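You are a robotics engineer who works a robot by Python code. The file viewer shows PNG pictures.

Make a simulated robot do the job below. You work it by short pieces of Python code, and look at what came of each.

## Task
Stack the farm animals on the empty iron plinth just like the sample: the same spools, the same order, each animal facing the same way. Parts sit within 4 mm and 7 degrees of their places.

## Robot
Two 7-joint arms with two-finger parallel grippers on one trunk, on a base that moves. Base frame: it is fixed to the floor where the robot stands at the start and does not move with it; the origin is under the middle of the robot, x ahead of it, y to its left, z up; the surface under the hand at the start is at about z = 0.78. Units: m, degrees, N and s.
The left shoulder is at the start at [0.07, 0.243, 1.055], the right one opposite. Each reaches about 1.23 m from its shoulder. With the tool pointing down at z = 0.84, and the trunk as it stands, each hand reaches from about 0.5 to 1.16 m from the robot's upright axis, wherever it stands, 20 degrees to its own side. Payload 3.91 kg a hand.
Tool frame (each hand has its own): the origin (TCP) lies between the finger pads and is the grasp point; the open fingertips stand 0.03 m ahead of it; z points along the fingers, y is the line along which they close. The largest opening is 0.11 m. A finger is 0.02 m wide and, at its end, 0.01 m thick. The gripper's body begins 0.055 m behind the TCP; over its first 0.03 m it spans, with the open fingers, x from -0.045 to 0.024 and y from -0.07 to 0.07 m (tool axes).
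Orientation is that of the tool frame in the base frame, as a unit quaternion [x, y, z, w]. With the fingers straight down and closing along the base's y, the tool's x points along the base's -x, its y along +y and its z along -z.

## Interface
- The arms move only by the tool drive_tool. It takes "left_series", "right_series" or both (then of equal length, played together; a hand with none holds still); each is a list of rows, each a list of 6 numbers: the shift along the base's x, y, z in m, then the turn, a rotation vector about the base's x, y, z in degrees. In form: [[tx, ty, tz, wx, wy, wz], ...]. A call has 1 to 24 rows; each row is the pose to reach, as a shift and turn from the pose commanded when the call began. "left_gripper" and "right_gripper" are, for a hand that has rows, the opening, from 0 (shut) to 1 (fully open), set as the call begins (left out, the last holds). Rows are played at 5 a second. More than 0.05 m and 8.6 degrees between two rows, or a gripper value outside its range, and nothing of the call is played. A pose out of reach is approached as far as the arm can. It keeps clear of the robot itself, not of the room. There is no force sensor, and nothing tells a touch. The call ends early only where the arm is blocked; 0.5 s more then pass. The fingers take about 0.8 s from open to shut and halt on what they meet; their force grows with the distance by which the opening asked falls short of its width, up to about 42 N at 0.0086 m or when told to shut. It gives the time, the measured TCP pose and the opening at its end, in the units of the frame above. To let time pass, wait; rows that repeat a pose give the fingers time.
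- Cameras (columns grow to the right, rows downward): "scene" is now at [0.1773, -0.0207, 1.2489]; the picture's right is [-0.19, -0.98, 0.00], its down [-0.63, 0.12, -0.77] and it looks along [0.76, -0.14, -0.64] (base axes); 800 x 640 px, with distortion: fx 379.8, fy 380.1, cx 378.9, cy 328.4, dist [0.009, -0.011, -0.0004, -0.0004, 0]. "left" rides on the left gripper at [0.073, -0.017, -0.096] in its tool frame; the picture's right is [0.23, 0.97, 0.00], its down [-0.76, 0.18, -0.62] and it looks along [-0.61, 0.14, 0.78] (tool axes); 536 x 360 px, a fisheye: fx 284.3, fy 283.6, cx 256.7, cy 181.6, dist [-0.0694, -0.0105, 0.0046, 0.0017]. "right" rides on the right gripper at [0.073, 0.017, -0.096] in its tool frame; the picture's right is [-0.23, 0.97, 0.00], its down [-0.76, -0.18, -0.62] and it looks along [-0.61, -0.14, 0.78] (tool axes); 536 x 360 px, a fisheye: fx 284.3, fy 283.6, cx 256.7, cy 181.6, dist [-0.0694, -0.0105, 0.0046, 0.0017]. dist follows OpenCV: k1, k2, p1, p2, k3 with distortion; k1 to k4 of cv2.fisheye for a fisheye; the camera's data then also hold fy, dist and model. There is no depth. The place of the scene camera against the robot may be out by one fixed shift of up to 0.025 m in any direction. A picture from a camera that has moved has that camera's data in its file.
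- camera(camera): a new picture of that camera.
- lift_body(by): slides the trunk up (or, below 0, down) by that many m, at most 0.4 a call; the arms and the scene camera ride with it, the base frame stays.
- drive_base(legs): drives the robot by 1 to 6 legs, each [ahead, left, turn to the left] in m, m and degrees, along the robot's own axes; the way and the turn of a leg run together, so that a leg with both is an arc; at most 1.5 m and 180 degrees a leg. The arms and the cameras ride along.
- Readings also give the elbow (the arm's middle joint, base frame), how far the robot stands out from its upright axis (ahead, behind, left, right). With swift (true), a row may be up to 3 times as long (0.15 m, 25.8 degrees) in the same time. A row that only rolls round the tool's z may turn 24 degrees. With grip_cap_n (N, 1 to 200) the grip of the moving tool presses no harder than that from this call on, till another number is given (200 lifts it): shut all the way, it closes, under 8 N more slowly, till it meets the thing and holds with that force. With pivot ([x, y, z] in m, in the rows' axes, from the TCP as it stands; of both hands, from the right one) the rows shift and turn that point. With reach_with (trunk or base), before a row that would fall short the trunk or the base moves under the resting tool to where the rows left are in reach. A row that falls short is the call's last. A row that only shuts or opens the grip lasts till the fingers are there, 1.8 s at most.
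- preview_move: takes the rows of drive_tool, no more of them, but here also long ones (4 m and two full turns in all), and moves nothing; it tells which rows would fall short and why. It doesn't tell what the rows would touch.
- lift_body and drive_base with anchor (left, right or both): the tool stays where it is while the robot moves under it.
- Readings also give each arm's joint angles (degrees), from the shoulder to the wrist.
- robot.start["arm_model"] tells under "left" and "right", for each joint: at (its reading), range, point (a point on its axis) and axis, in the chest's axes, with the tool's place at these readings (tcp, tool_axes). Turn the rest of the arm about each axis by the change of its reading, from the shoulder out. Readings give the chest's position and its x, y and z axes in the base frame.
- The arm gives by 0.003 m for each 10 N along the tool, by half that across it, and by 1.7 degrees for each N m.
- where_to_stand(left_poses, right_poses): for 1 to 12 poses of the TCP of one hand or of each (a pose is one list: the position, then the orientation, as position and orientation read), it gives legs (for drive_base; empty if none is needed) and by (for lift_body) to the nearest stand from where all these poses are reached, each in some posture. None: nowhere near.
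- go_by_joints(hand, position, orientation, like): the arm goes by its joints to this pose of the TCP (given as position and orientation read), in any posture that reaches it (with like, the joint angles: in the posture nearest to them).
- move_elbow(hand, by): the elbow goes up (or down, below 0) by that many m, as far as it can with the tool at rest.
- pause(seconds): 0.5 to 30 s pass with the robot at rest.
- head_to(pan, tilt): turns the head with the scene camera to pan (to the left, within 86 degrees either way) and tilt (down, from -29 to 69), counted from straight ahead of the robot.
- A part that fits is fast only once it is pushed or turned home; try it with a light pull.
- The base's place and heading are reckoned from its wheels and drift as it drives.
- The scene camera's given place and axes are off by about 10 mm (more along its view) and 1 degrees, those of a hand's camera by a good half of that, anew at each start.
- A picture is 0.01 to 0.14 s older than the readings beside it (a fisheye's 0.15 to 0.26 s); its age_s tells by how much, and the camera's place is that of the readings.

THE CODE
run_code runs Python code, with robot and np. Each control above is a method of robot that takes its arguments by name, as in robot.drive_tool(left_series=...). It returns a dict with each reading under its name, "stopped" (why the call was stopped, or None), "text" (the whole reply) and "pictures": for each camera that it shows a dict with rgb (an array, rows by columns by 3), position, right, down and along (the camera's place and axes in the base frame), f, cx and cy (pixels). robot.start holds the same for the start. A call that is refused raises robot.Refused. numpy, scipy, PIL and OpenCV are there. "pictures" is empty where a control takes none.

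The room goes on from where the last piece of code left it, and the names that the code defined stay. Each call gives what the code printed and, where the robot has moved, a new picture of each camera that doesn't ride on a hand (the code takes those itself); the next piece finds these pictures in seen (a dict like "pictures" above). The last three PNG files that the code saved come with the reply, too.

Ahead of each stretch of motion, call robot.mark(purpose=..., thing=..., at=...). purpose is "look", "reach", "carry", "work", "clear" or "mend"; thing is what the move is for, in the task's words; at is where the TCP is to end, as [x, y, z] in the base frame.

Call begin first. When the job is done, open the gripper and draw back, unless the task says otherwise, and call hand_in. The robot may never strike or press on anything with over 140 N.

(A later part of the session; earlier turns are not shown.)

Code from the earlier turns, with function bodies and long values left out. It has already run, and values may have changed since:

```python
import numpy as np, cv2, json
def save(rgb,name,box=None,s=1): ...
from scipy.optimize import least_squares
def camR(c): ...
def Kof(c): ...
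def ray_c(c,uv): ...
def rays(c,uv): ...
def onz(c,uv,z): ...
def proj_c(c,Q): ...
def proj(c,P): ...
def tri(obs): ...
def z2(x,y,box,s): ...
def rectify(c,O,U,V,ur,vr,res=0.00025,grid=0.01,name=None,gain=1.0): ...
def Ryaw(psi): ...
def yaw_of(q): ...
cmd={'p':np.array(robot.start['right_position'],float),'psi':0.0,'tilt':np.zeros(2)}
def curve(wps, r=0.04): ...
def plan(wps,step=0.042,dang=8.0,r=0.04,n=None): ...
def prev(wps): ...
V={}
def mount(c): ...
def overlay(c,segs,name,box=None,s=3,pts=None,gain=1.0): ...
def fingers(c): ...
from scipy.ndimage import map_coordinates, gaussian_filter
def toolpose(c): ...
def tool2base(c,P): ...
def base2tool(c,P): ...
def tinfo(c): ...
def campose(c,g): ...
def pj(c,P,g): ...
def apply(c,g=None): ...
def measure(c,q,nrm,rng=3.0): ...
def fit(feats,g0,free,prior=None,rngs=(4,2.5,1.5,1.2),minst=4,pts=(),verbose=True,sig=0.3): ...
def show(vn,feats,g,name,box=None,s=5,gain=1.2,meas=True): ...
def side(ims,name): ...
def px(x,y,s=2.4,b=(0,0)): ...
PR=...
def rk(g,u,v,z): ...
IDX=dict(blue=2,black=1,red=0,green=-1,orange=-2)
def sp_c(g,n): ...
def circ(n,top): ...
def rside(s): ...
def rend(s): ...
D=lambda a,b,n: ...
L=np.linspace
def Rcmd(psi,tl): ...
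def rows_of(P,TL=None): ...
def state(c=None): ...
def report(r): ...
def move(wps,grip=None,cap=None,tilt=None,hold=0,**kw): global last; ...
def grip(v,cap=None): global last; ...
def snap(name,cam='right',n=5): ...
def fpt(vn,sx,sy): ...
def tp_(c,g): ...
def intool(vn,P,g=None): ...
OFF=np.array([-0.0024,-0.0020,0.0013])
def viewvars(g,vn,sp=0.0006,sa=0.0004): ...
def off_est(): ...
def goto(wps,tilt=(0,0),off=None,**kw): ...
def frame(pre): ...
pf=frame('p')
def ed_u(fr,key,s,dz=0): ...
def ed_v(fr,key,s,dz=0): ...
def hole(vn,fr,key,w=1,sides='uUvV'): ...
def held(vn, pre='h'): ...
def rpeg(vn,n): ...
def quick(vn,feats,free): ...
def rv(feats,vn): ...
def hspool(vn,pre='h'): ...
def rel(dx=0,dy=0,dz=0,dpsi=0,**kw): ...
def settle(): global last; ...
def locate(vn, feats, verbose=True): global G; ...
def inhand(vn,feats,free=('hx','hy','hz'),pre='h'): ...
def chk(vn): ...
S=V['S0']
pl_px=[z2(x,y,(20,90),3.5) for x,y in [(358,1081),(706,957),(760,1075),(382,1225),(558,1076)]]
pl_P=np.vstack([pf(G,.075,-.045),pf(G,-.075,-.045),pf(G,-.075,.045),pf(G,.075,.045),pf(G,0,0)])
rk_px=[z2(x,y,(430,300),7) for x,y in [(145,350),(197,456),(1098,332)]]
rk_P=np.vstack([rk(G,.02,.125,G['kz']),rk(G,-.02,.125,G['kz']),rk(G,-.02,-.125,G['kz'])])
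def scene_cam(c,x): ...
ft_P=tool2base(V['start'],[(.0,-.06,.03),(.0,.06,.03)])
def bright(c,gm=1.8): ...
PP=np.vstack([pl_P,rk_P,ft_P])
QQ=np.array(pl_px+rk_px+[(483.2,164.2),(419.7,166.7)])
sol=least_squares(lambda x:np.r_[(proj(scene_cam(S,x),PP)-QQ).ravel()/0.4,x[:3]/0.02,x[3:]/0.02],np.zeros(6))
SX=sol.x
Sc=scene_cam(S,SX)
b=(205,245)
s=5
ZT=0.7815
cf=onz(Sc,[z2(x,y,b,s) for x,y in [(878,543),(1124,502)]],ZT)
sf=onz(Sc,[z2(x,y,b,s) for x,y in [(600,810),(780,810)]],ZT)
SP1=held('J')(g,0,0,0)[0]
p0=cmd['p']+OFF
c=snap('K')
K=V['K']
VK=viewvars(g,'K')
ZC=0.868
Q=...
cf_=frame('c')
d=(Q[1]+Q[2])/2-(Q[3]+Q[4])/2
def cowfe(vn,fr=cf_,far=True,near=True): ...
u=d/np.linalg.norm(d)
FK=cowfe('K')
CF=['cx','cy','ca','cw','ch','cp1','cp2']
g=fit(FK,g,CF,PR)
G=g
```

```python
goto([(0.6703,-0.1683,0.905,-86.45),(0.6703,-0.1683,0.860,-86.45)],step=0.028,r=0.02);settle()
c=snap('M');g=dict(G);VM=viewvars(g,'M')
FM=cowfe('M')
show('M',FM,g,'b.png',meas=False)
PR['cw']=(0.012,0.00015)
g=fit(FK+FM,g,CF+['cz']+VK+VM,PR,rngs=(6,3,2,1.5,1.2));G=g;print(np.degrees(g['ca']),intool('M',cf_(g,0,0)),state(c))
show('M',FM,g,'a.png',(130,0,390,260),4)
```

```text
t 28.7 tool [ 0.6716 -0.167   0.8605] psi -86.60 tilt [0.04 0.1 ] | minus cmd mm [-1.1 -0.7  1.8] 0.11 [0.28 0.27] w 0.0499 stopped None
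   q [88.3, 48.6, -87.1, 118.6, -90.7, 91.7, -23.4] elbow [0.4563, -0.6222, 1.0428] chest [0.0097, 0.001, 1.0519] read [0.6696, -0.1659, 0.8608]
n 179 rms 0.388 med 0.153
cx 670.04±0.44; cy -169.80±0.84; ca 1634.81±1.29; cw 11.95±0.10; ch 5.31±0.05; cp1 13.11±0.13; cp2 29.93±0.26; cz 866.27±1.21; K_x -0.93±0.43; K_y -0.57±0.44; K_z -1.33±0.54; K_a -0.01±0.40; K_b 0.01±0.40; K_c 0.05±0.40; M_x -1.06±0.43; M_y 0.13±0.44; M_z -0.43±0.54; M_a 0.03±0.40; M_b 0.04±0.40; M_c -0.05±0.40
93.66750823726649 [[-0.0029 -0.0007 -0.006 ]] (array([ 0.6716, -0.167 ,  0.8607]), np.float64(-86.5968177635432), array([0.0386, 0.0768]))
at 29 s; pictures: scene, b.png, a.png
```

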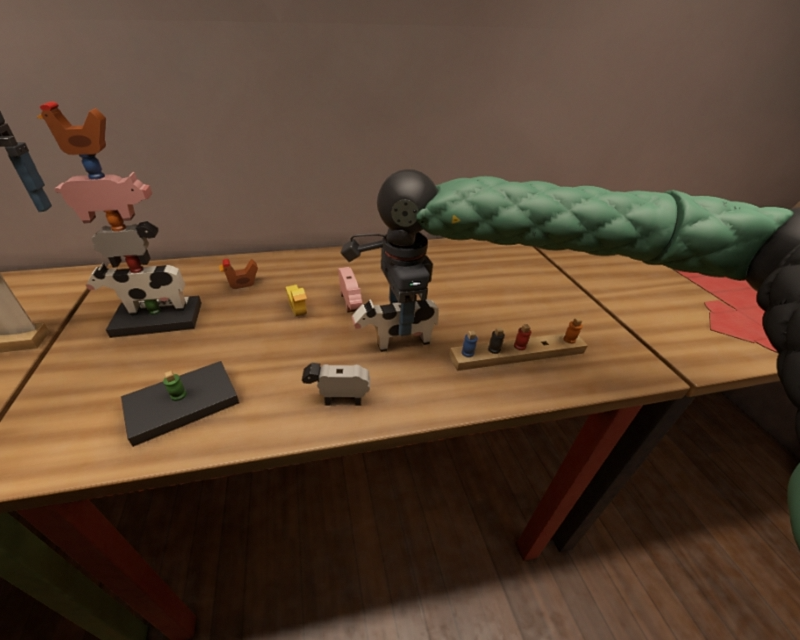

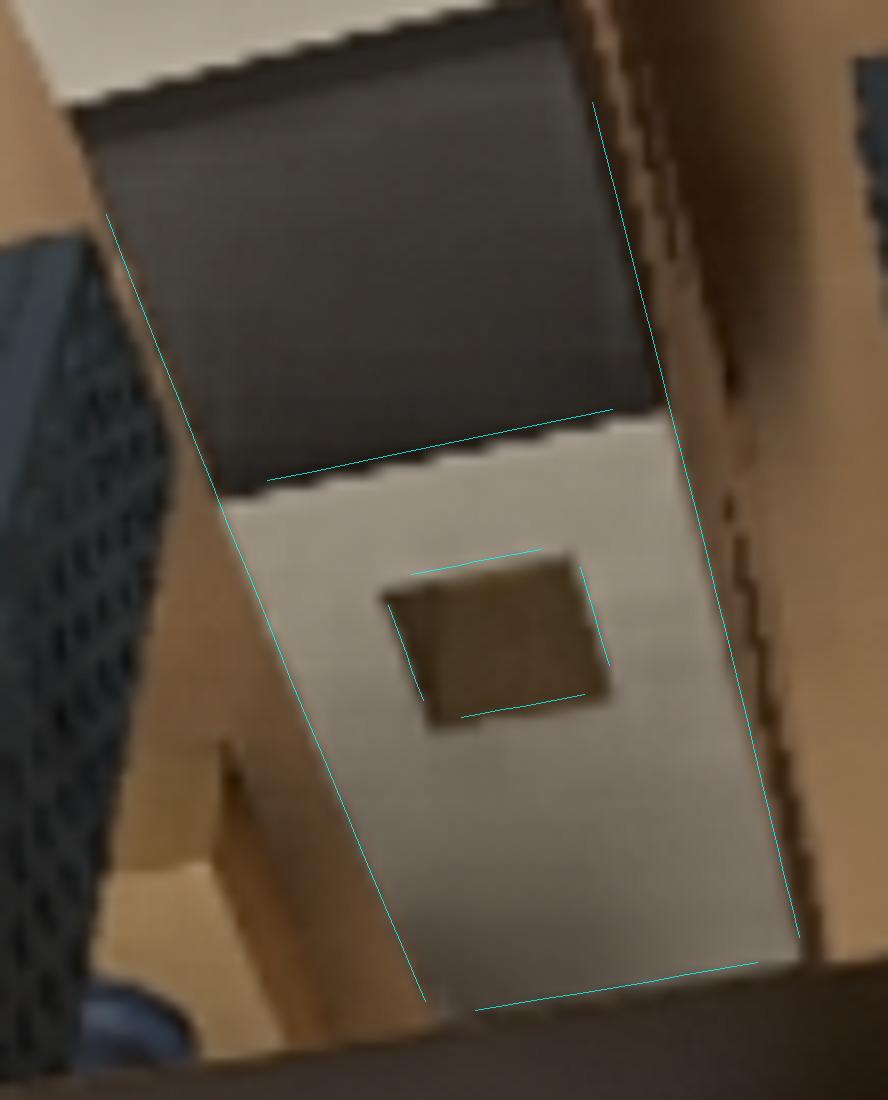

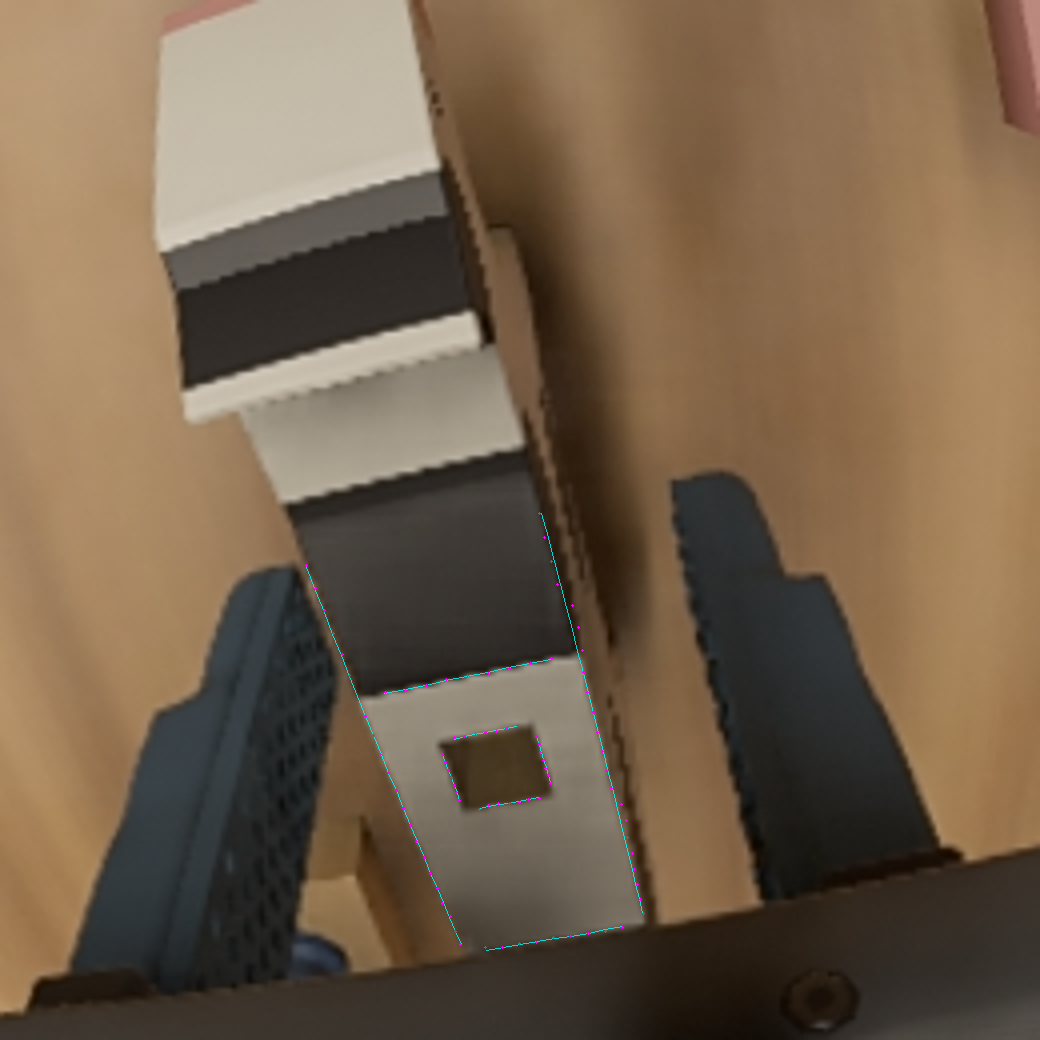

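```python
grip(0);settle()
c=snap('N');g=dict(G);VN=viewvars(g,'N')
def heldtop(vn,pre):
    # frame at the top hole of the held animal: u = tool x, v = -tool y, dz up
    H=held(vn,pre)
    return lambda g,u,v,dz=0: H(g,u,-np.asarray(v),-np.asarray(dz))
def cowfe(vn,fr=cf_,far=True):
    t=L(-.009,.009,9)
    f=hole(vn,fr,'ch')+[(vn,ed_u(fr,'cw',1),L(-.025,.011,18),1),(vn,ed_u(fr,'cw',-1),L(-.025,.03,22),1),(vn,ed_v(fr,'cp1',1),t,1)]
    if far:f+=[(vn,ed_v(fr,'cp2',-1),t,1)]
    return f
FK=cowfe('K');FM=cowfe('M',far=False)
PR['cw']=(0.012,0.001)
g=fit(FK+FM,g,CF+['cz']+VK+VM,PR,rngs=(1.5,1.2));print(intool('M',cf_(g,0,0),g))
PR['cw']=(0.01205,0.0001)
g=fit(FK+FM,g,CF+['cz']+VK+VM,PR,rngs=(1.5,1.2));q=intool('M',cf_(g,0,0),g)[0];print(q)
g.update(ax=q[0],ay=0,az=q[2],aa=0.,ab=0.,ar=0.)
FN=cowfe('N',heldtop('N','a'),far=False)
g=fit(FN,g,['ax','ay','az','aa'],PR);G=g
show('N',FN,g,'a.png',(130,0,390,260),4)
```

```text
t 30.3 tool [ 0.6698 -0.168   0.8604] psi -86.54 tilt [-0.11 -0.  ] | minus cmd mm [-2.9 -1.7  1.7] 0.17 [0.13 0.17] w 0.0237 stopped None
   q [88.3, 48.6, -87.1, 118.7, -90.8, 91.8, -23.3] elbow [0.4563, -0.6222, 1.0428] chest [0.0097, 0.0009, 1.0519] read [0.6696, -0.1659, 0.861]
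n 163 rms 0.279 med 0.132
cx 670.15±0.45; cy -168.80±1.09; ca 1641.56±1.49; cw 11.81±0.14; ch 5.25±0.07; cp1 12.94±0.17; cp2 29.68±0.34; cz 867.77±1.63; K_x -0.87±0.43; K_y -0.44±0.44; K_z -1.45±0.59; K_a 0.00±0.40; K_b 0.01±0.40; K_c 0.05±0.40; M_x -1.12±0.43; M_y -0.01±0.44; M_z -0.31±0.59; M_a 0.01±0.40; M_b 0.02±0.40; M_c -0.05±0.40
[[-0.0017 -0.0005 -0.0074]]
n 163 rms 0.287 med 0.136
cx 669.98±0.43; cy -169.95±0.73; ca 1641.72±1.52; cw 11.98±0.08; ch 5.32±0.04; cp1 13.12±0.11; cp2 30.02±0.23; cz 866.00±1.02; K_x -0.92±0.43; K_y -0.47±0.44; K_z -1.11±0.52; K_a -0.01±0.40; K_b 0.01±0.40; K_c 0.07±0.40; M_x -1.07±0.43; M_y 0.03±0.44; M_z -0.65±0.52; M_a 0.02±0.40; M_b 0.02±0.40; M_c -0.07±0.40
[-0.0029 -0.0008 -0.006 ]
n 66 rms 0.601 med 0.229
ax -2.74±0.22; ay -0.44±0.07; az -6.15±0.28; aa 21.84±3.16
at 31 s; pictures: scene, a.png
```

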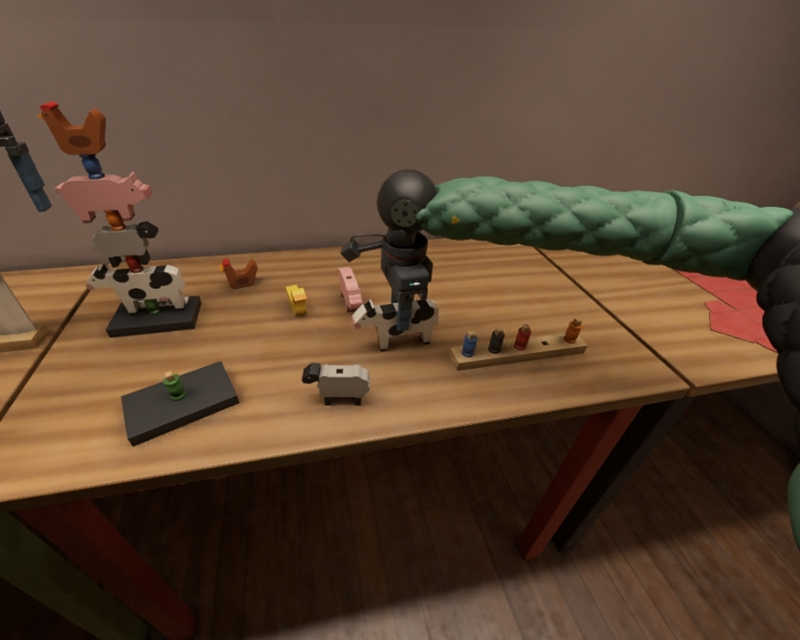

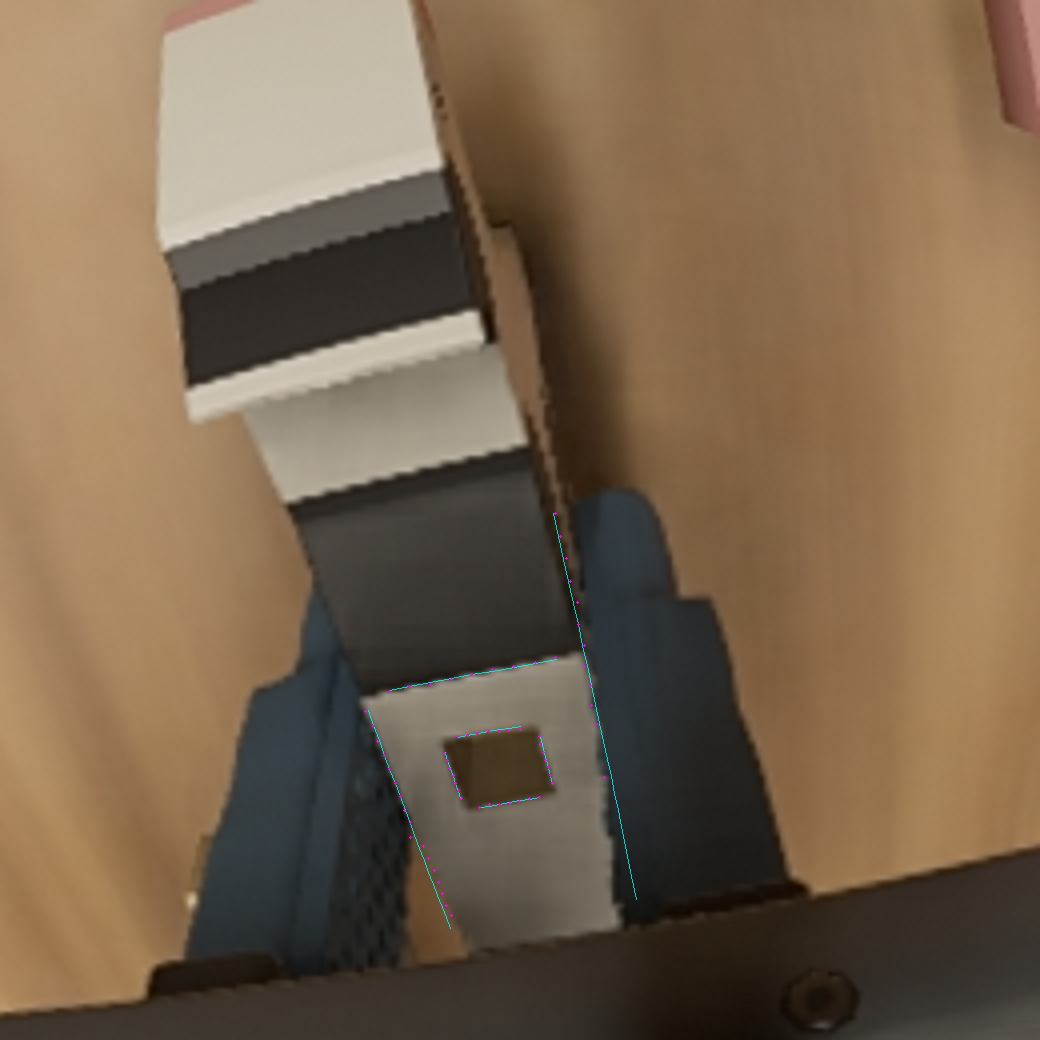

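```python
def cowheld(vn):
    fr=heldtop(vn,'a');t=L(-.009,.009,9)
    return hole(vn,fr,'ch')+[(vn,ed_u(fr,'cw',1),L(-.025,.028,24),1),(vn,ed_u(fr,'cw',-1),L(.005,.011,4),1),(vn,ed_v(fr,'cp1',1),t,1)]
g=dict(G);g['aa']=0
g=fit(cowheld('N'),g,['ax','ay','az','aa'],PR,rngs=(2,1.5,1.2));G=g
HC=0.056   # cow: back to belly
def belly(vn,g,h,pre='a'): return held(vn,pre)(g,0,0,h)[0]
PSI=np.degrees(G['pa'])-180;print(PSI)
Uv=np.array([np.cos(G['pa']),np.sin(G['pa']),0]);Vv=np.array([-Uv[1],Uv[0],0])
robot.mark(purpose='carry',thing='cow',at=[0.592,0.2006,0.884])
tgt=SP1[:2]-G['ax']*Uv[:2]+G['ay']*Vv[:2];print(tgt)
p0=cmd['p']+OFF
goto([(p0[0],p0[1],0.93,-86.5),(0.635,0.02,0.955,-77),(tgt[0],tgt[1],0.955,PSI),(tgt[0],tgt[1],0.905,PSI)],r=0.025,off=np.array([-0.0026,-0.0021,0.002]));settle()
c=snap('O');save(c['rgb'],'a.png',s=2.4)
```

```text
n 64 rms 0.328 med 0.184
ax -2.94±0.20; ay -0.52±0.07; az -5.85±0.25; aa -11.99±2.48
-68.55816536445003
[0.592  0.2015]
t 33.9 tool [0.5912 0.203  0.9045] psi -68.79 tilt [-0.38  0.08] | minus cmd mm [-3.3 -0.6  1.5] -0.06 [-0.26  0.23] w 0.0237 stopped None
   q [92.9, 10.0, -87.4, 107.2, -86.7, 92.3, -13.8] elbow [0.6087, -0.2987, 1.0799] chest [0.01, 0.0037, 1.0524] read [0.5922, 0.2023, 0.9053]
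at 34 s; pictures: scene, a.png
```

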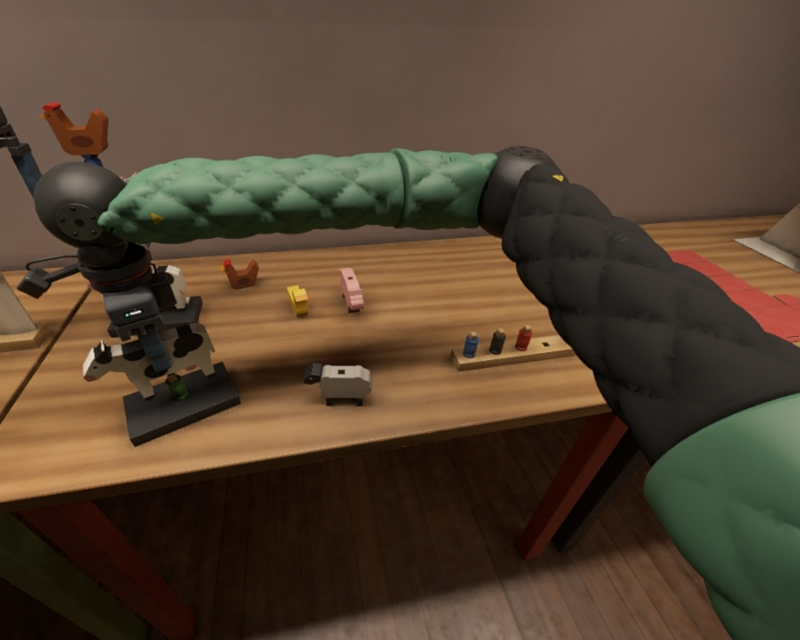

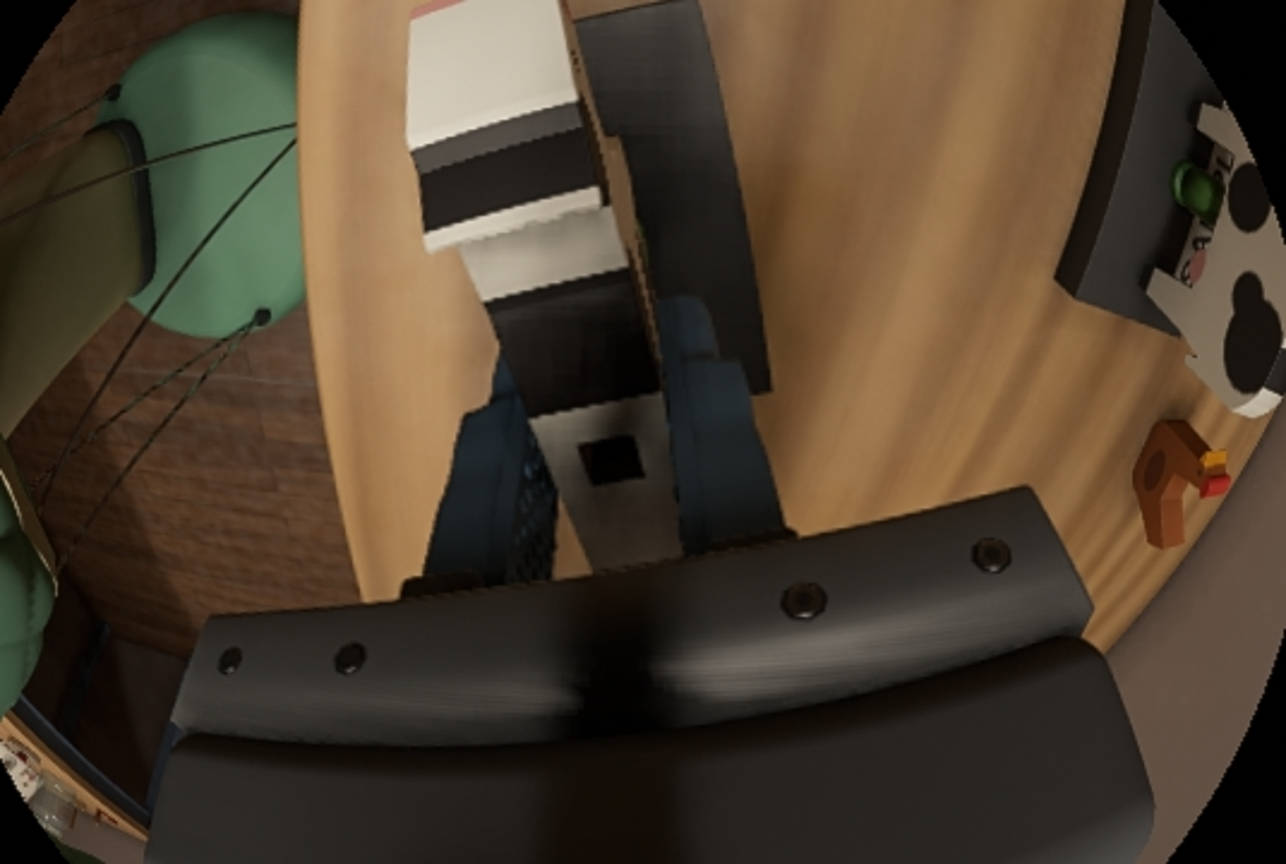

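```python
FPr=[('O',ed_u(pf,'pw',-1),L(-.07,.07,30),.7),('O',ed_v(pf,'pl',1),L(-.04,-.008,12),.5),('O',ed_v(pf,'pl',-1),L(-.043,-.039,3),.5)]
def locate(vn,feats,verbose=True,sp=0.003,sz=None):
    global G
    g=dict(G);ks=viewvars(g,vn,sp=sp)
    if sz: PR[vn+'_z']=(PR[vn+'_z'][0],sz)
    g=fit(rv(feats,vn),g,ks,PR,verbose=False,rngs=(4,2.5,1.5,1.2))
    a=np.concatenate(fit.rs);G=g;apply(V[vn])
    if verbose: print(vn,'rms %.2f'%np.sqrt(np.mean(a**2)),'tool',tp_(V[vn],g)[0],'tool-cmd',(tp_(V[vn],g)[0]-V[vn]['cmd'][:3])*1000,state(V[vn])[1:])
locate('O',FPr,sz=0.001)
show('O',FPr,G,'a.png')
bright(V['O']);g=inhand('O',cowheld('O'),('ax','ay','az','aa'))
def shift(a,b,box):
    f=lambda c:np.log(cv2.GaussianBlur(c['f32'].mean(2),(0,0),0.8)+8)[box[1]:box[3],box[0]:box[2]].astype(np.float32)
    W=np.eye(2,3,dtype=np.float32);cc,W=cv2.findTransformECC(f(a),f(b),W,cv2.MOTION_TRANSLATION,(3,100,1e-6));return W[:,2],round(cc,3)
print('head',shift(V['N'],V['O'],(180,45,235,100)),'hole',shift(V['N'],V['O'],(236,172,274,206)))
G.update(ax=-0.0023,ay=-0.00038,az=-0.0066,aa=0.)
def upright(vn):
    R=tp_(V[vn],G)[1];d=R.T@np.array([0,0,-1.]);return d[0]   # pitch of the part in the hand
G['ab']=upright('N');print('ab',G['ab'])
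B_=belly('O',G,HC);TOP1=SP1+[0,0,G['sh']];print('belly',B_,'spool top',TOP1,'diff',(TOP1-B_)*1000,(TOP1-B_)@Uv*1000,(TOP1-B_)@Vv*1000)
So=scene_cam(snap('SO','scene',8),SX)
hole_top=belly('O',G,0)
i1=rectify(So,hole_top+0.012*Vv,-Uv,[0,0,1],(-0.09,0.07),(-0.125,0.02),res=0.00022,gain=1.7)
uc=np.array([np.cos(G['ca']),np.sin(G['ca']),0]);vc=np.array([-uc[1],uc[0],0])
h0=onz(Sc,[z2(983,316,(205,245),5)],0.867)[0]
i2=rectify(Sc,h0+0.012*vc,-uc,[0,0,1],(-0.09,0.07),(-0.125,0.02),res=0.00022,gain=1.3)
side([i1,i2],'b.png')
rectify(So,hole_top,-Uv,[0,0,1],(-0.04,0.04),(-0.125,-0.045),res=0.0001,gain=2,name='c.png')
```

```text
O rms 0.16 tool [0.592  0.2018 0.9048] tool-cmd [-2.5399 -1.7604  1.8453] (np.float64(-68.82080751752774), array([-0.3551,  0.095 ]))
O in hand {'ax': -3.02, 'ay': -0.55, 'az': -5.64, 'aa': -7.78} rms 0.33
head (array([-1.5946,  0.3942], dtype=float32), 0.973) hole (array([ 0.7267, -0.3842], dtype=float32), 0.841)
ab 0.002158000104887212
belly [0.5924 0.1993 0.8555] spool top [0.5926 0.1985 0.8341] diff [  0.1798  -0.7917 -21.3969] -0.8026564712698712 0.12203906833257569
at 34 s; pictures: a.png, b.png, c.png
```

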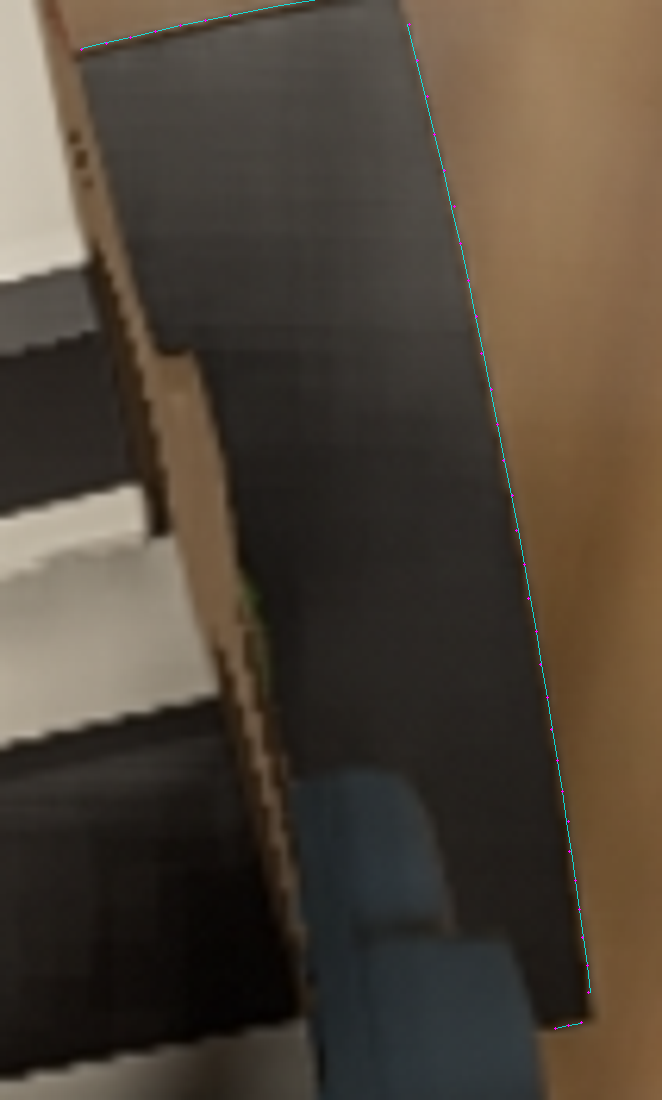

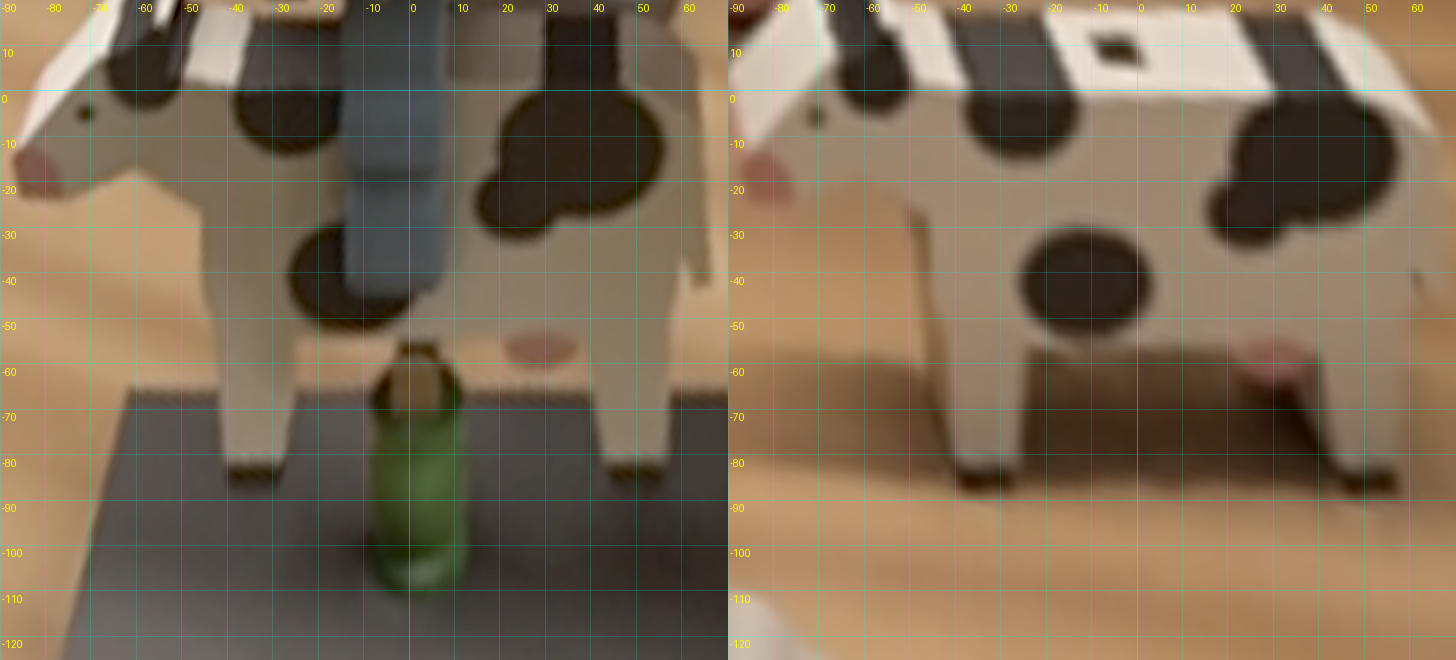

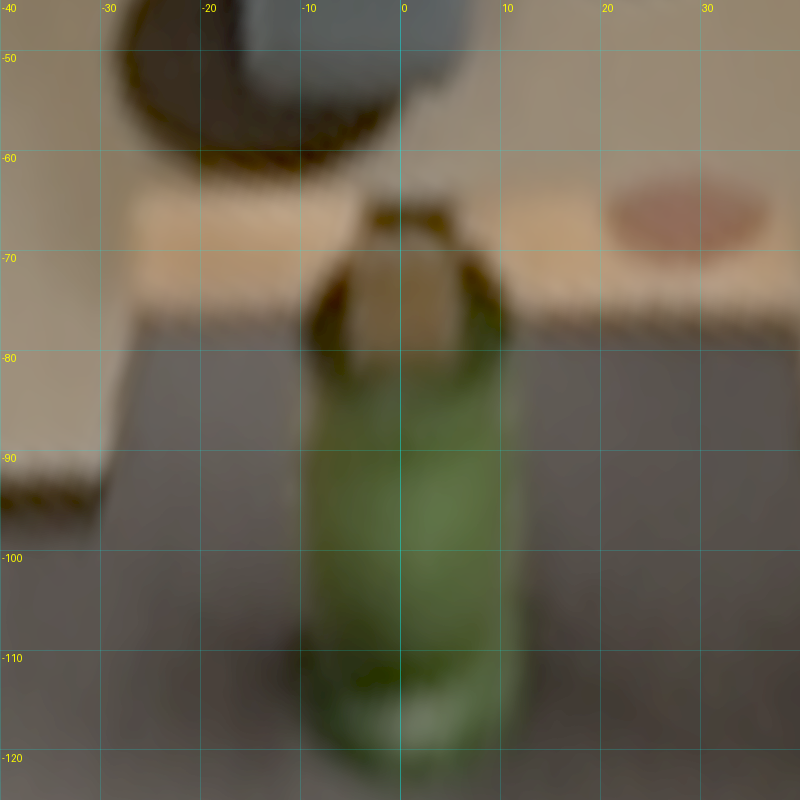

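```python
d=-0.0013*Uv+0.0001*Vv
p=cmd['p']+d
move([np.r_[p+[0,0,-0.005],cmd['psi']+0.2],np.r_[p+[0,0,-0.0145],cmd['psi']+0.2]],n=5,r=0.002);settle()
c=snap('P');locate('P',FPr,sz=0.002);bright(c);g=inhand('P',cowheld('P'),('ax','ay','az','aa'))
print('head',shift(V['O'],V['P'],(180,45,235,100)))
B_=belly('P',G,HC);print('diff',(TOP1-B_)*1000,(TOP1-B_)@Uv*1000,(TOP1-B_)@Vv*1000)
save(snap('SP','scene',6)['rgb'],'a.png',(70,310,260,450),6)
```

```text
t 35.8 tool [0.5924 0.2017 0.8909] psi -68.48 tilt [-0.12  0.16] | minus cmd mm [-2.6 -0.7  2.4] 0.05 [-0.    0.31] w 0.0237 stopped None
   q [92.0, 10.2, -88.1, 107.5, -87.9, 91.5, -14.2] elbow [0.6101, -0.3021, 1.0734] chest [0.01, 0.0034, 1.0524] read [0.5914, 0.2013, 0.8906]
P rms 0.14 tool [0.592  0.2002 0.8906] tool-cmd [-2.9901 -2.1567  2.1335] (np.float64(-68.47978923562636), array([-0.0986,  0.1207]))
P in hand {'ax': -3.06, 'ay': -0.59, 'az': -5.54, 'aa': -7.77} rms 0.35
head (array([-0.691 ,  0.1954], dtype=float32), 0.973)
diff [ 0.2575  0.6272 -7.1743] 0.4896434980219261 -0.46889758843838847
at 36 s; pictures: scene, a.png
```

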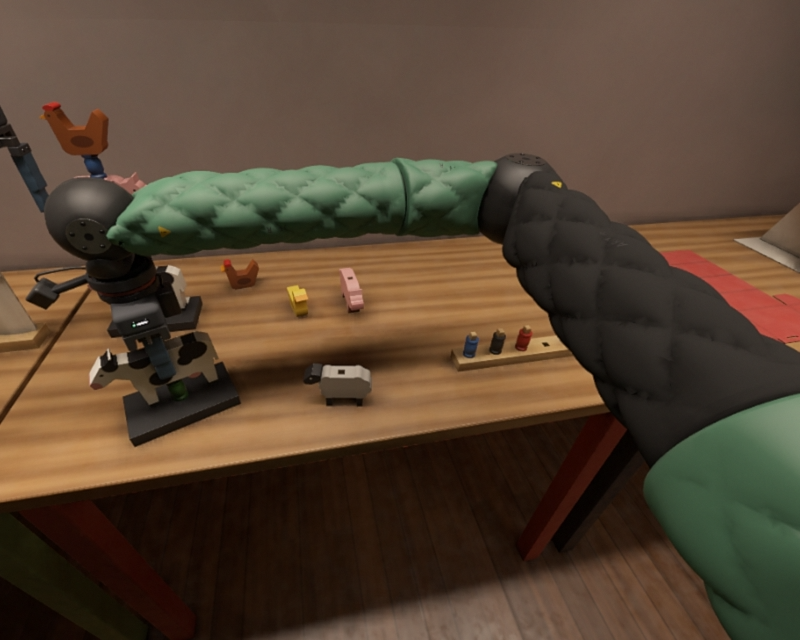

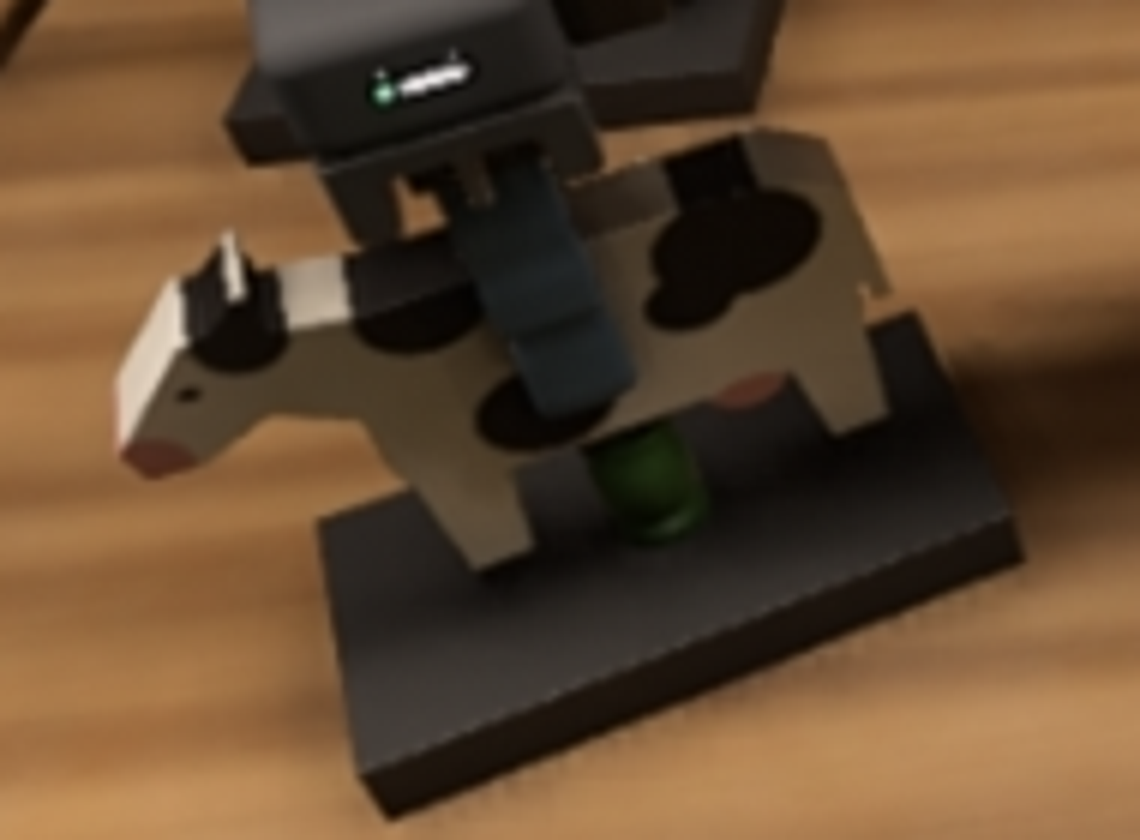

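```python
d=0.0001*Uv-0.0003*Vv
rel(d[0],d[1],-0.011,n=3);settle()
c=snap('Q');locate('Q',FPr,sz=0.003);bright(c);g=inhand('Q',cowheld('Q'),('ax','ay','az','aa'))
B_=belly('Q',G,HC);print('diff',(TOP1-B_)*1000,(TOP1-B_)@Uv*1000,(TOP1-B_)@Vv*1000)
save(snap('SQ','scene',6)['rgb'],'a.png',(70,310,260,450),6)
```

```text
t 37.2 tool [0.5926 0.2001 0.8842] psi -68.57 tilt [-0.1  0. ] | minus cmd mm [-2.5 -2.5  6.7] -0.05 [0.02 0.15] w 0.0237 stopped None
   q [91.6, 10.3, -88.5, 107.4, -88.5, 91.2, -14.3] elbow [0.6063, -0.3037, 1.0675] chest [0.01, 0.0041, 1.0521] read [0.5923, 0.2009, 0.8848]
Q rms 0.17 tool [0.5928 0.2002 0.8837] tool-cmd [-2.3817 -2.3005  6.1771] (np.float64(-68.56641741744238), array([-0.1533,  0.1012]))
Q in hand {'ax': -2.99, 'ay': -0.57, 'az': -5.66, 'aa': -7.05} rms 0.33
diff [-0.6077  0.6167 -0.2202] 0.7961772323931584 0.3401879464879058
at 38 s; pictures: scene, a.png
```

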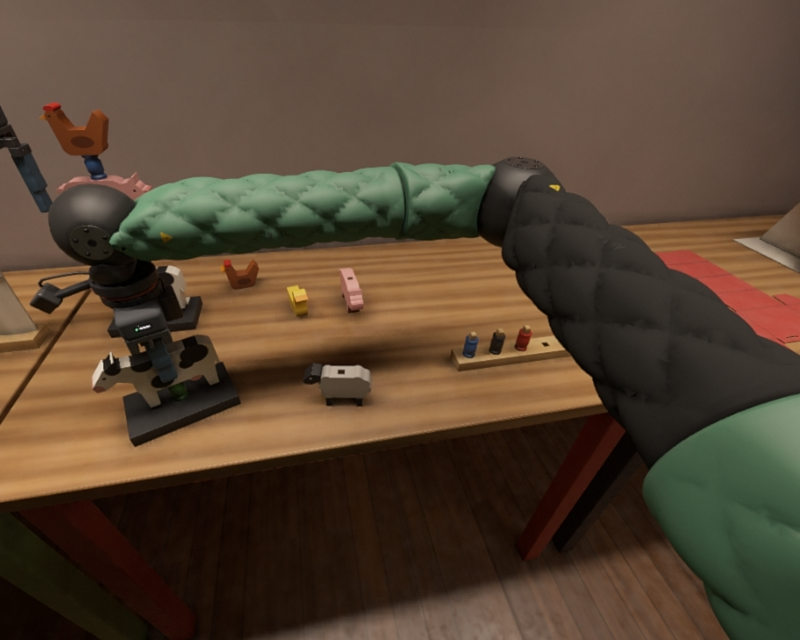

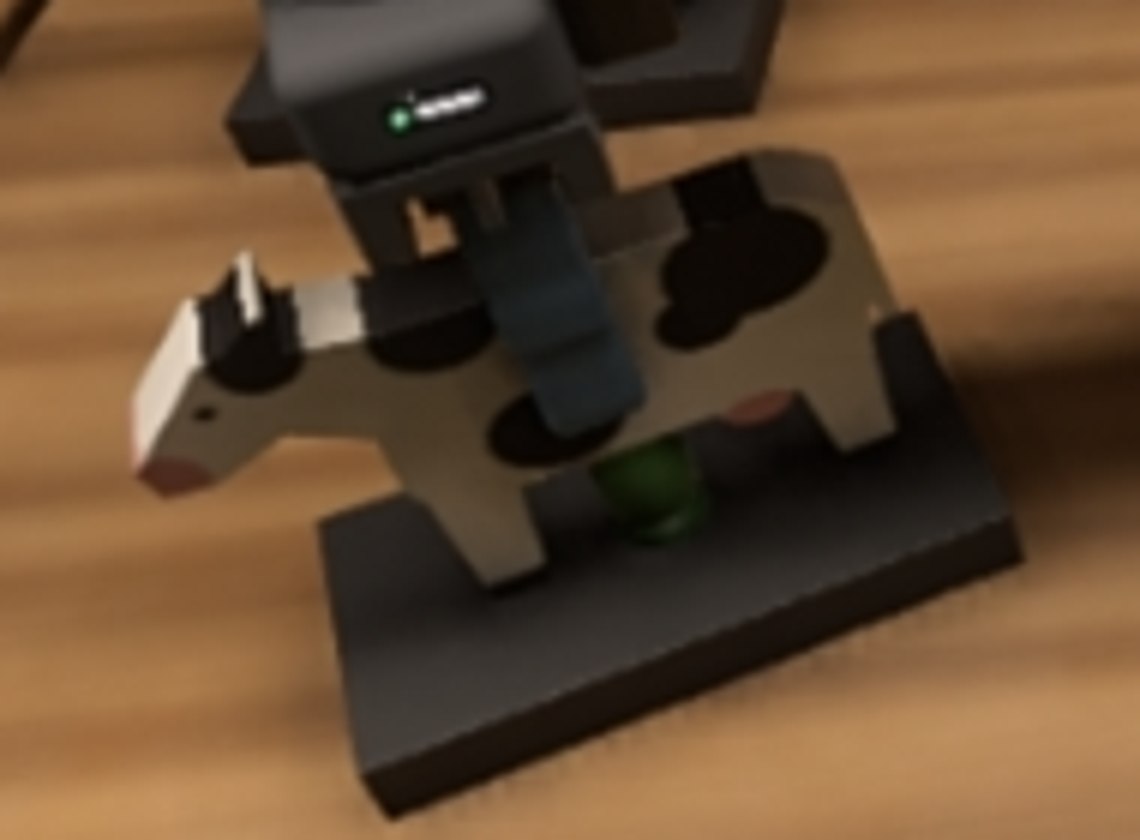

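```python
robot.mark(purpose='clear',thing='cow',at=[0.5928,0.2002,0.884])
rel(0,0,0.0035,n=1)
grip(0.45);settle()
c=snap('R');locate('R',FPr,sz=0.001);bright(c)
g=dict(G);h=belly('Q',G,0)
g.update(cx=h[0],cy=h[1],cz=h[2],ca=G['pa']);print(h)
FR=cowfe('R',far=False)
g=fit(FR,g,['cx','cy','cz','ca'],PR);print(np.degrees(g['ca']));G=g
show('R',FR+rv(FPr,'R'),g,'a.png',(130,0,390,260),4,gain=1.6)
print({n:sp_c(G,n) for n in IDX})
```

```text
t 38.3 tool [0.5941 0.2    0.8832] psi -68.55 tilt [-0.24  0.24] | minus cmd mm [-1.1 -2.5  2.2] -0.02 [-0.12  0.39] w 0.0237 stopped None
   q [91.6, 10.3, -88.5, 107.3, -88.2, 91.3, -14.4] elbow [0.6065, -0.2994, 1.0691] chest [0.0104, 0.0043, 1.0517] read [0.5933, 0.2008, 0.8842]
t 38.8 tool [0.5928 0.2012 0.8824] psi -68.40 tilt [-0.37 -0.13] | minus cmd mm [-2.4 -1.4  1.4] 0.12 [-0.25  0.02] w 0.05 stopped None
   q [91.7, 10.2, -88.6, 107.4, -88.5, 91.3, -14.2] elbow [0.6101, -0.3014, 1.0686] chest [0.0104, 0.0038, 1.0514] read [0.593, 0.2008, 0.8827]
R rms 0.33 tool [0.593  0.2004 0.8825] tool-cmd [-2.2112 -2.117   1.5473] (np.float64(-68.39541951407222), array([-0.3476, -0.1609]))
[0.5933 0.198  0.8903]
n 76 rms 0.503 med 0.221
cx 593.35±0.03; cy 197.46±0.17; cz 889.06±0.21; ca 1953.07±1.88
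111.90247004087385
{'blue': (np.float64(0.6051605523296945), np.float64(-0.27676989135876096)), 'black': (np.float64(0.6054028998970731), np.float64(-0.3268476341503426)), 'red': (np.float64(0.6057054396264767), np.float64(-0.3768102271025489)), 'green': (np.float64(0.6059970436426003), np.float64(-0.4268805206409289)), 'orange': (np.float64(0.6062970613134603), np.float64(-0.47667948409969424))}
at 39 s; pictures: scene, a.png
```

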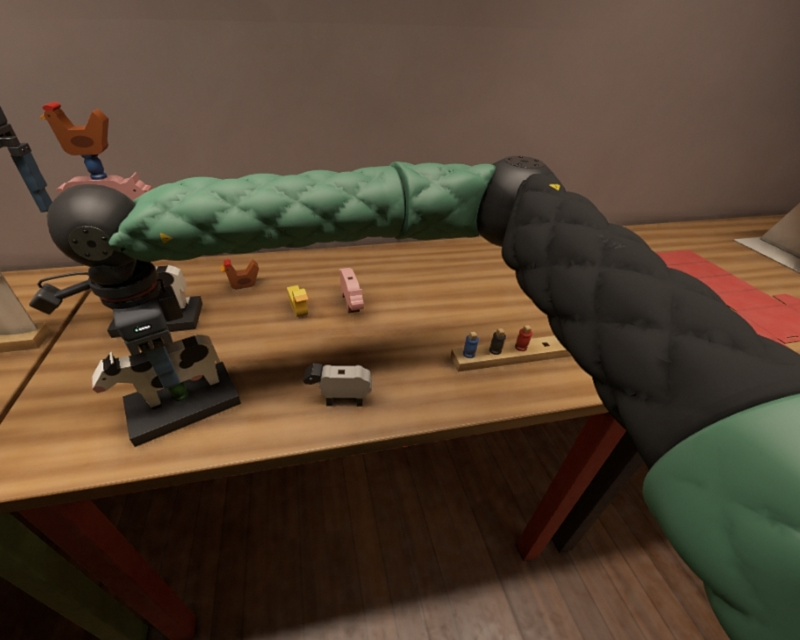

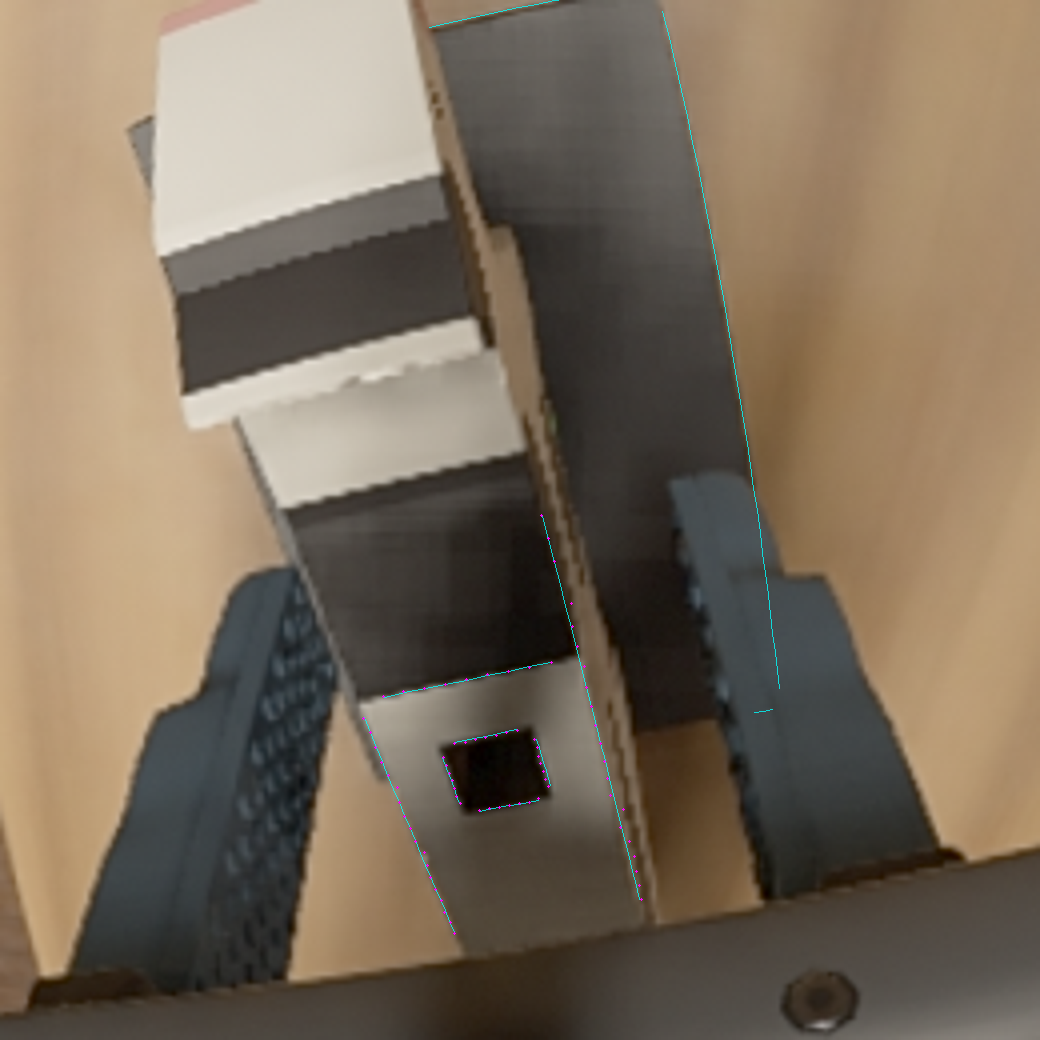

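```python
x,y=sp_c(G,'red')
robot.mark(purpose='reach',thing='red spool',at=[x,y,0.832])
p0=cmd['p']+OFF
goto([(p0[0],p0[1],0.965,-68.6),(x,y+0.07,0.95,-88),(x,y,0.90,-89.67),(x,y,0.8325,-89.67)],r=0.03,off=np.array([-0.0022,-0.0018,0.001]));settle()
c=snap('T')
FT=[('T',circ('black',1),D(-30,200,30),1),('T',circ('red',1),D(-40,220,26),1),('T',circ('black',0),D(10,130,12),1),('T',circ('red',0),D(20,150,12),1),
     ('T',rside(1),L(-.065,.065,30),.5),('T',rside(-1),L(-.015,0.03,10),.5)]
locate('T',FT)
print(intool('T',[(x,y,G['kz'])])*1000)
show('T',FT,G,'a.png',(130,0,390,260),4)
```

```text
t 44.1 tool [ 0.6059 -0.3764  0.8333] psi -89.76 tilt [-0.03  0.08] | minus cmd mm [-2.  -1.4  1.8] 0.04 [-0.26  0.06] w 0.05 stopped None
   q [84.3, 72.8, -86.2, 125.2, -92.6, 89.5, -37.8] elbow [0.2623, -0.7485, 1.0332] chest [0.0083, 0.0001, 1.051] read [0.6067, -0.3753, 0.8353]
T rms 0.28 tool [ 0.6066 -0.3761  0.8345] tool-cmd [-1.3536 -1.1029  3.0111] (np.float64(-89.75045012891032), array([-0.0359,  0.0748]))
[[-0.6717 -0.8032 37.2987]]
at 45 s; pictures: scene, a.png
```

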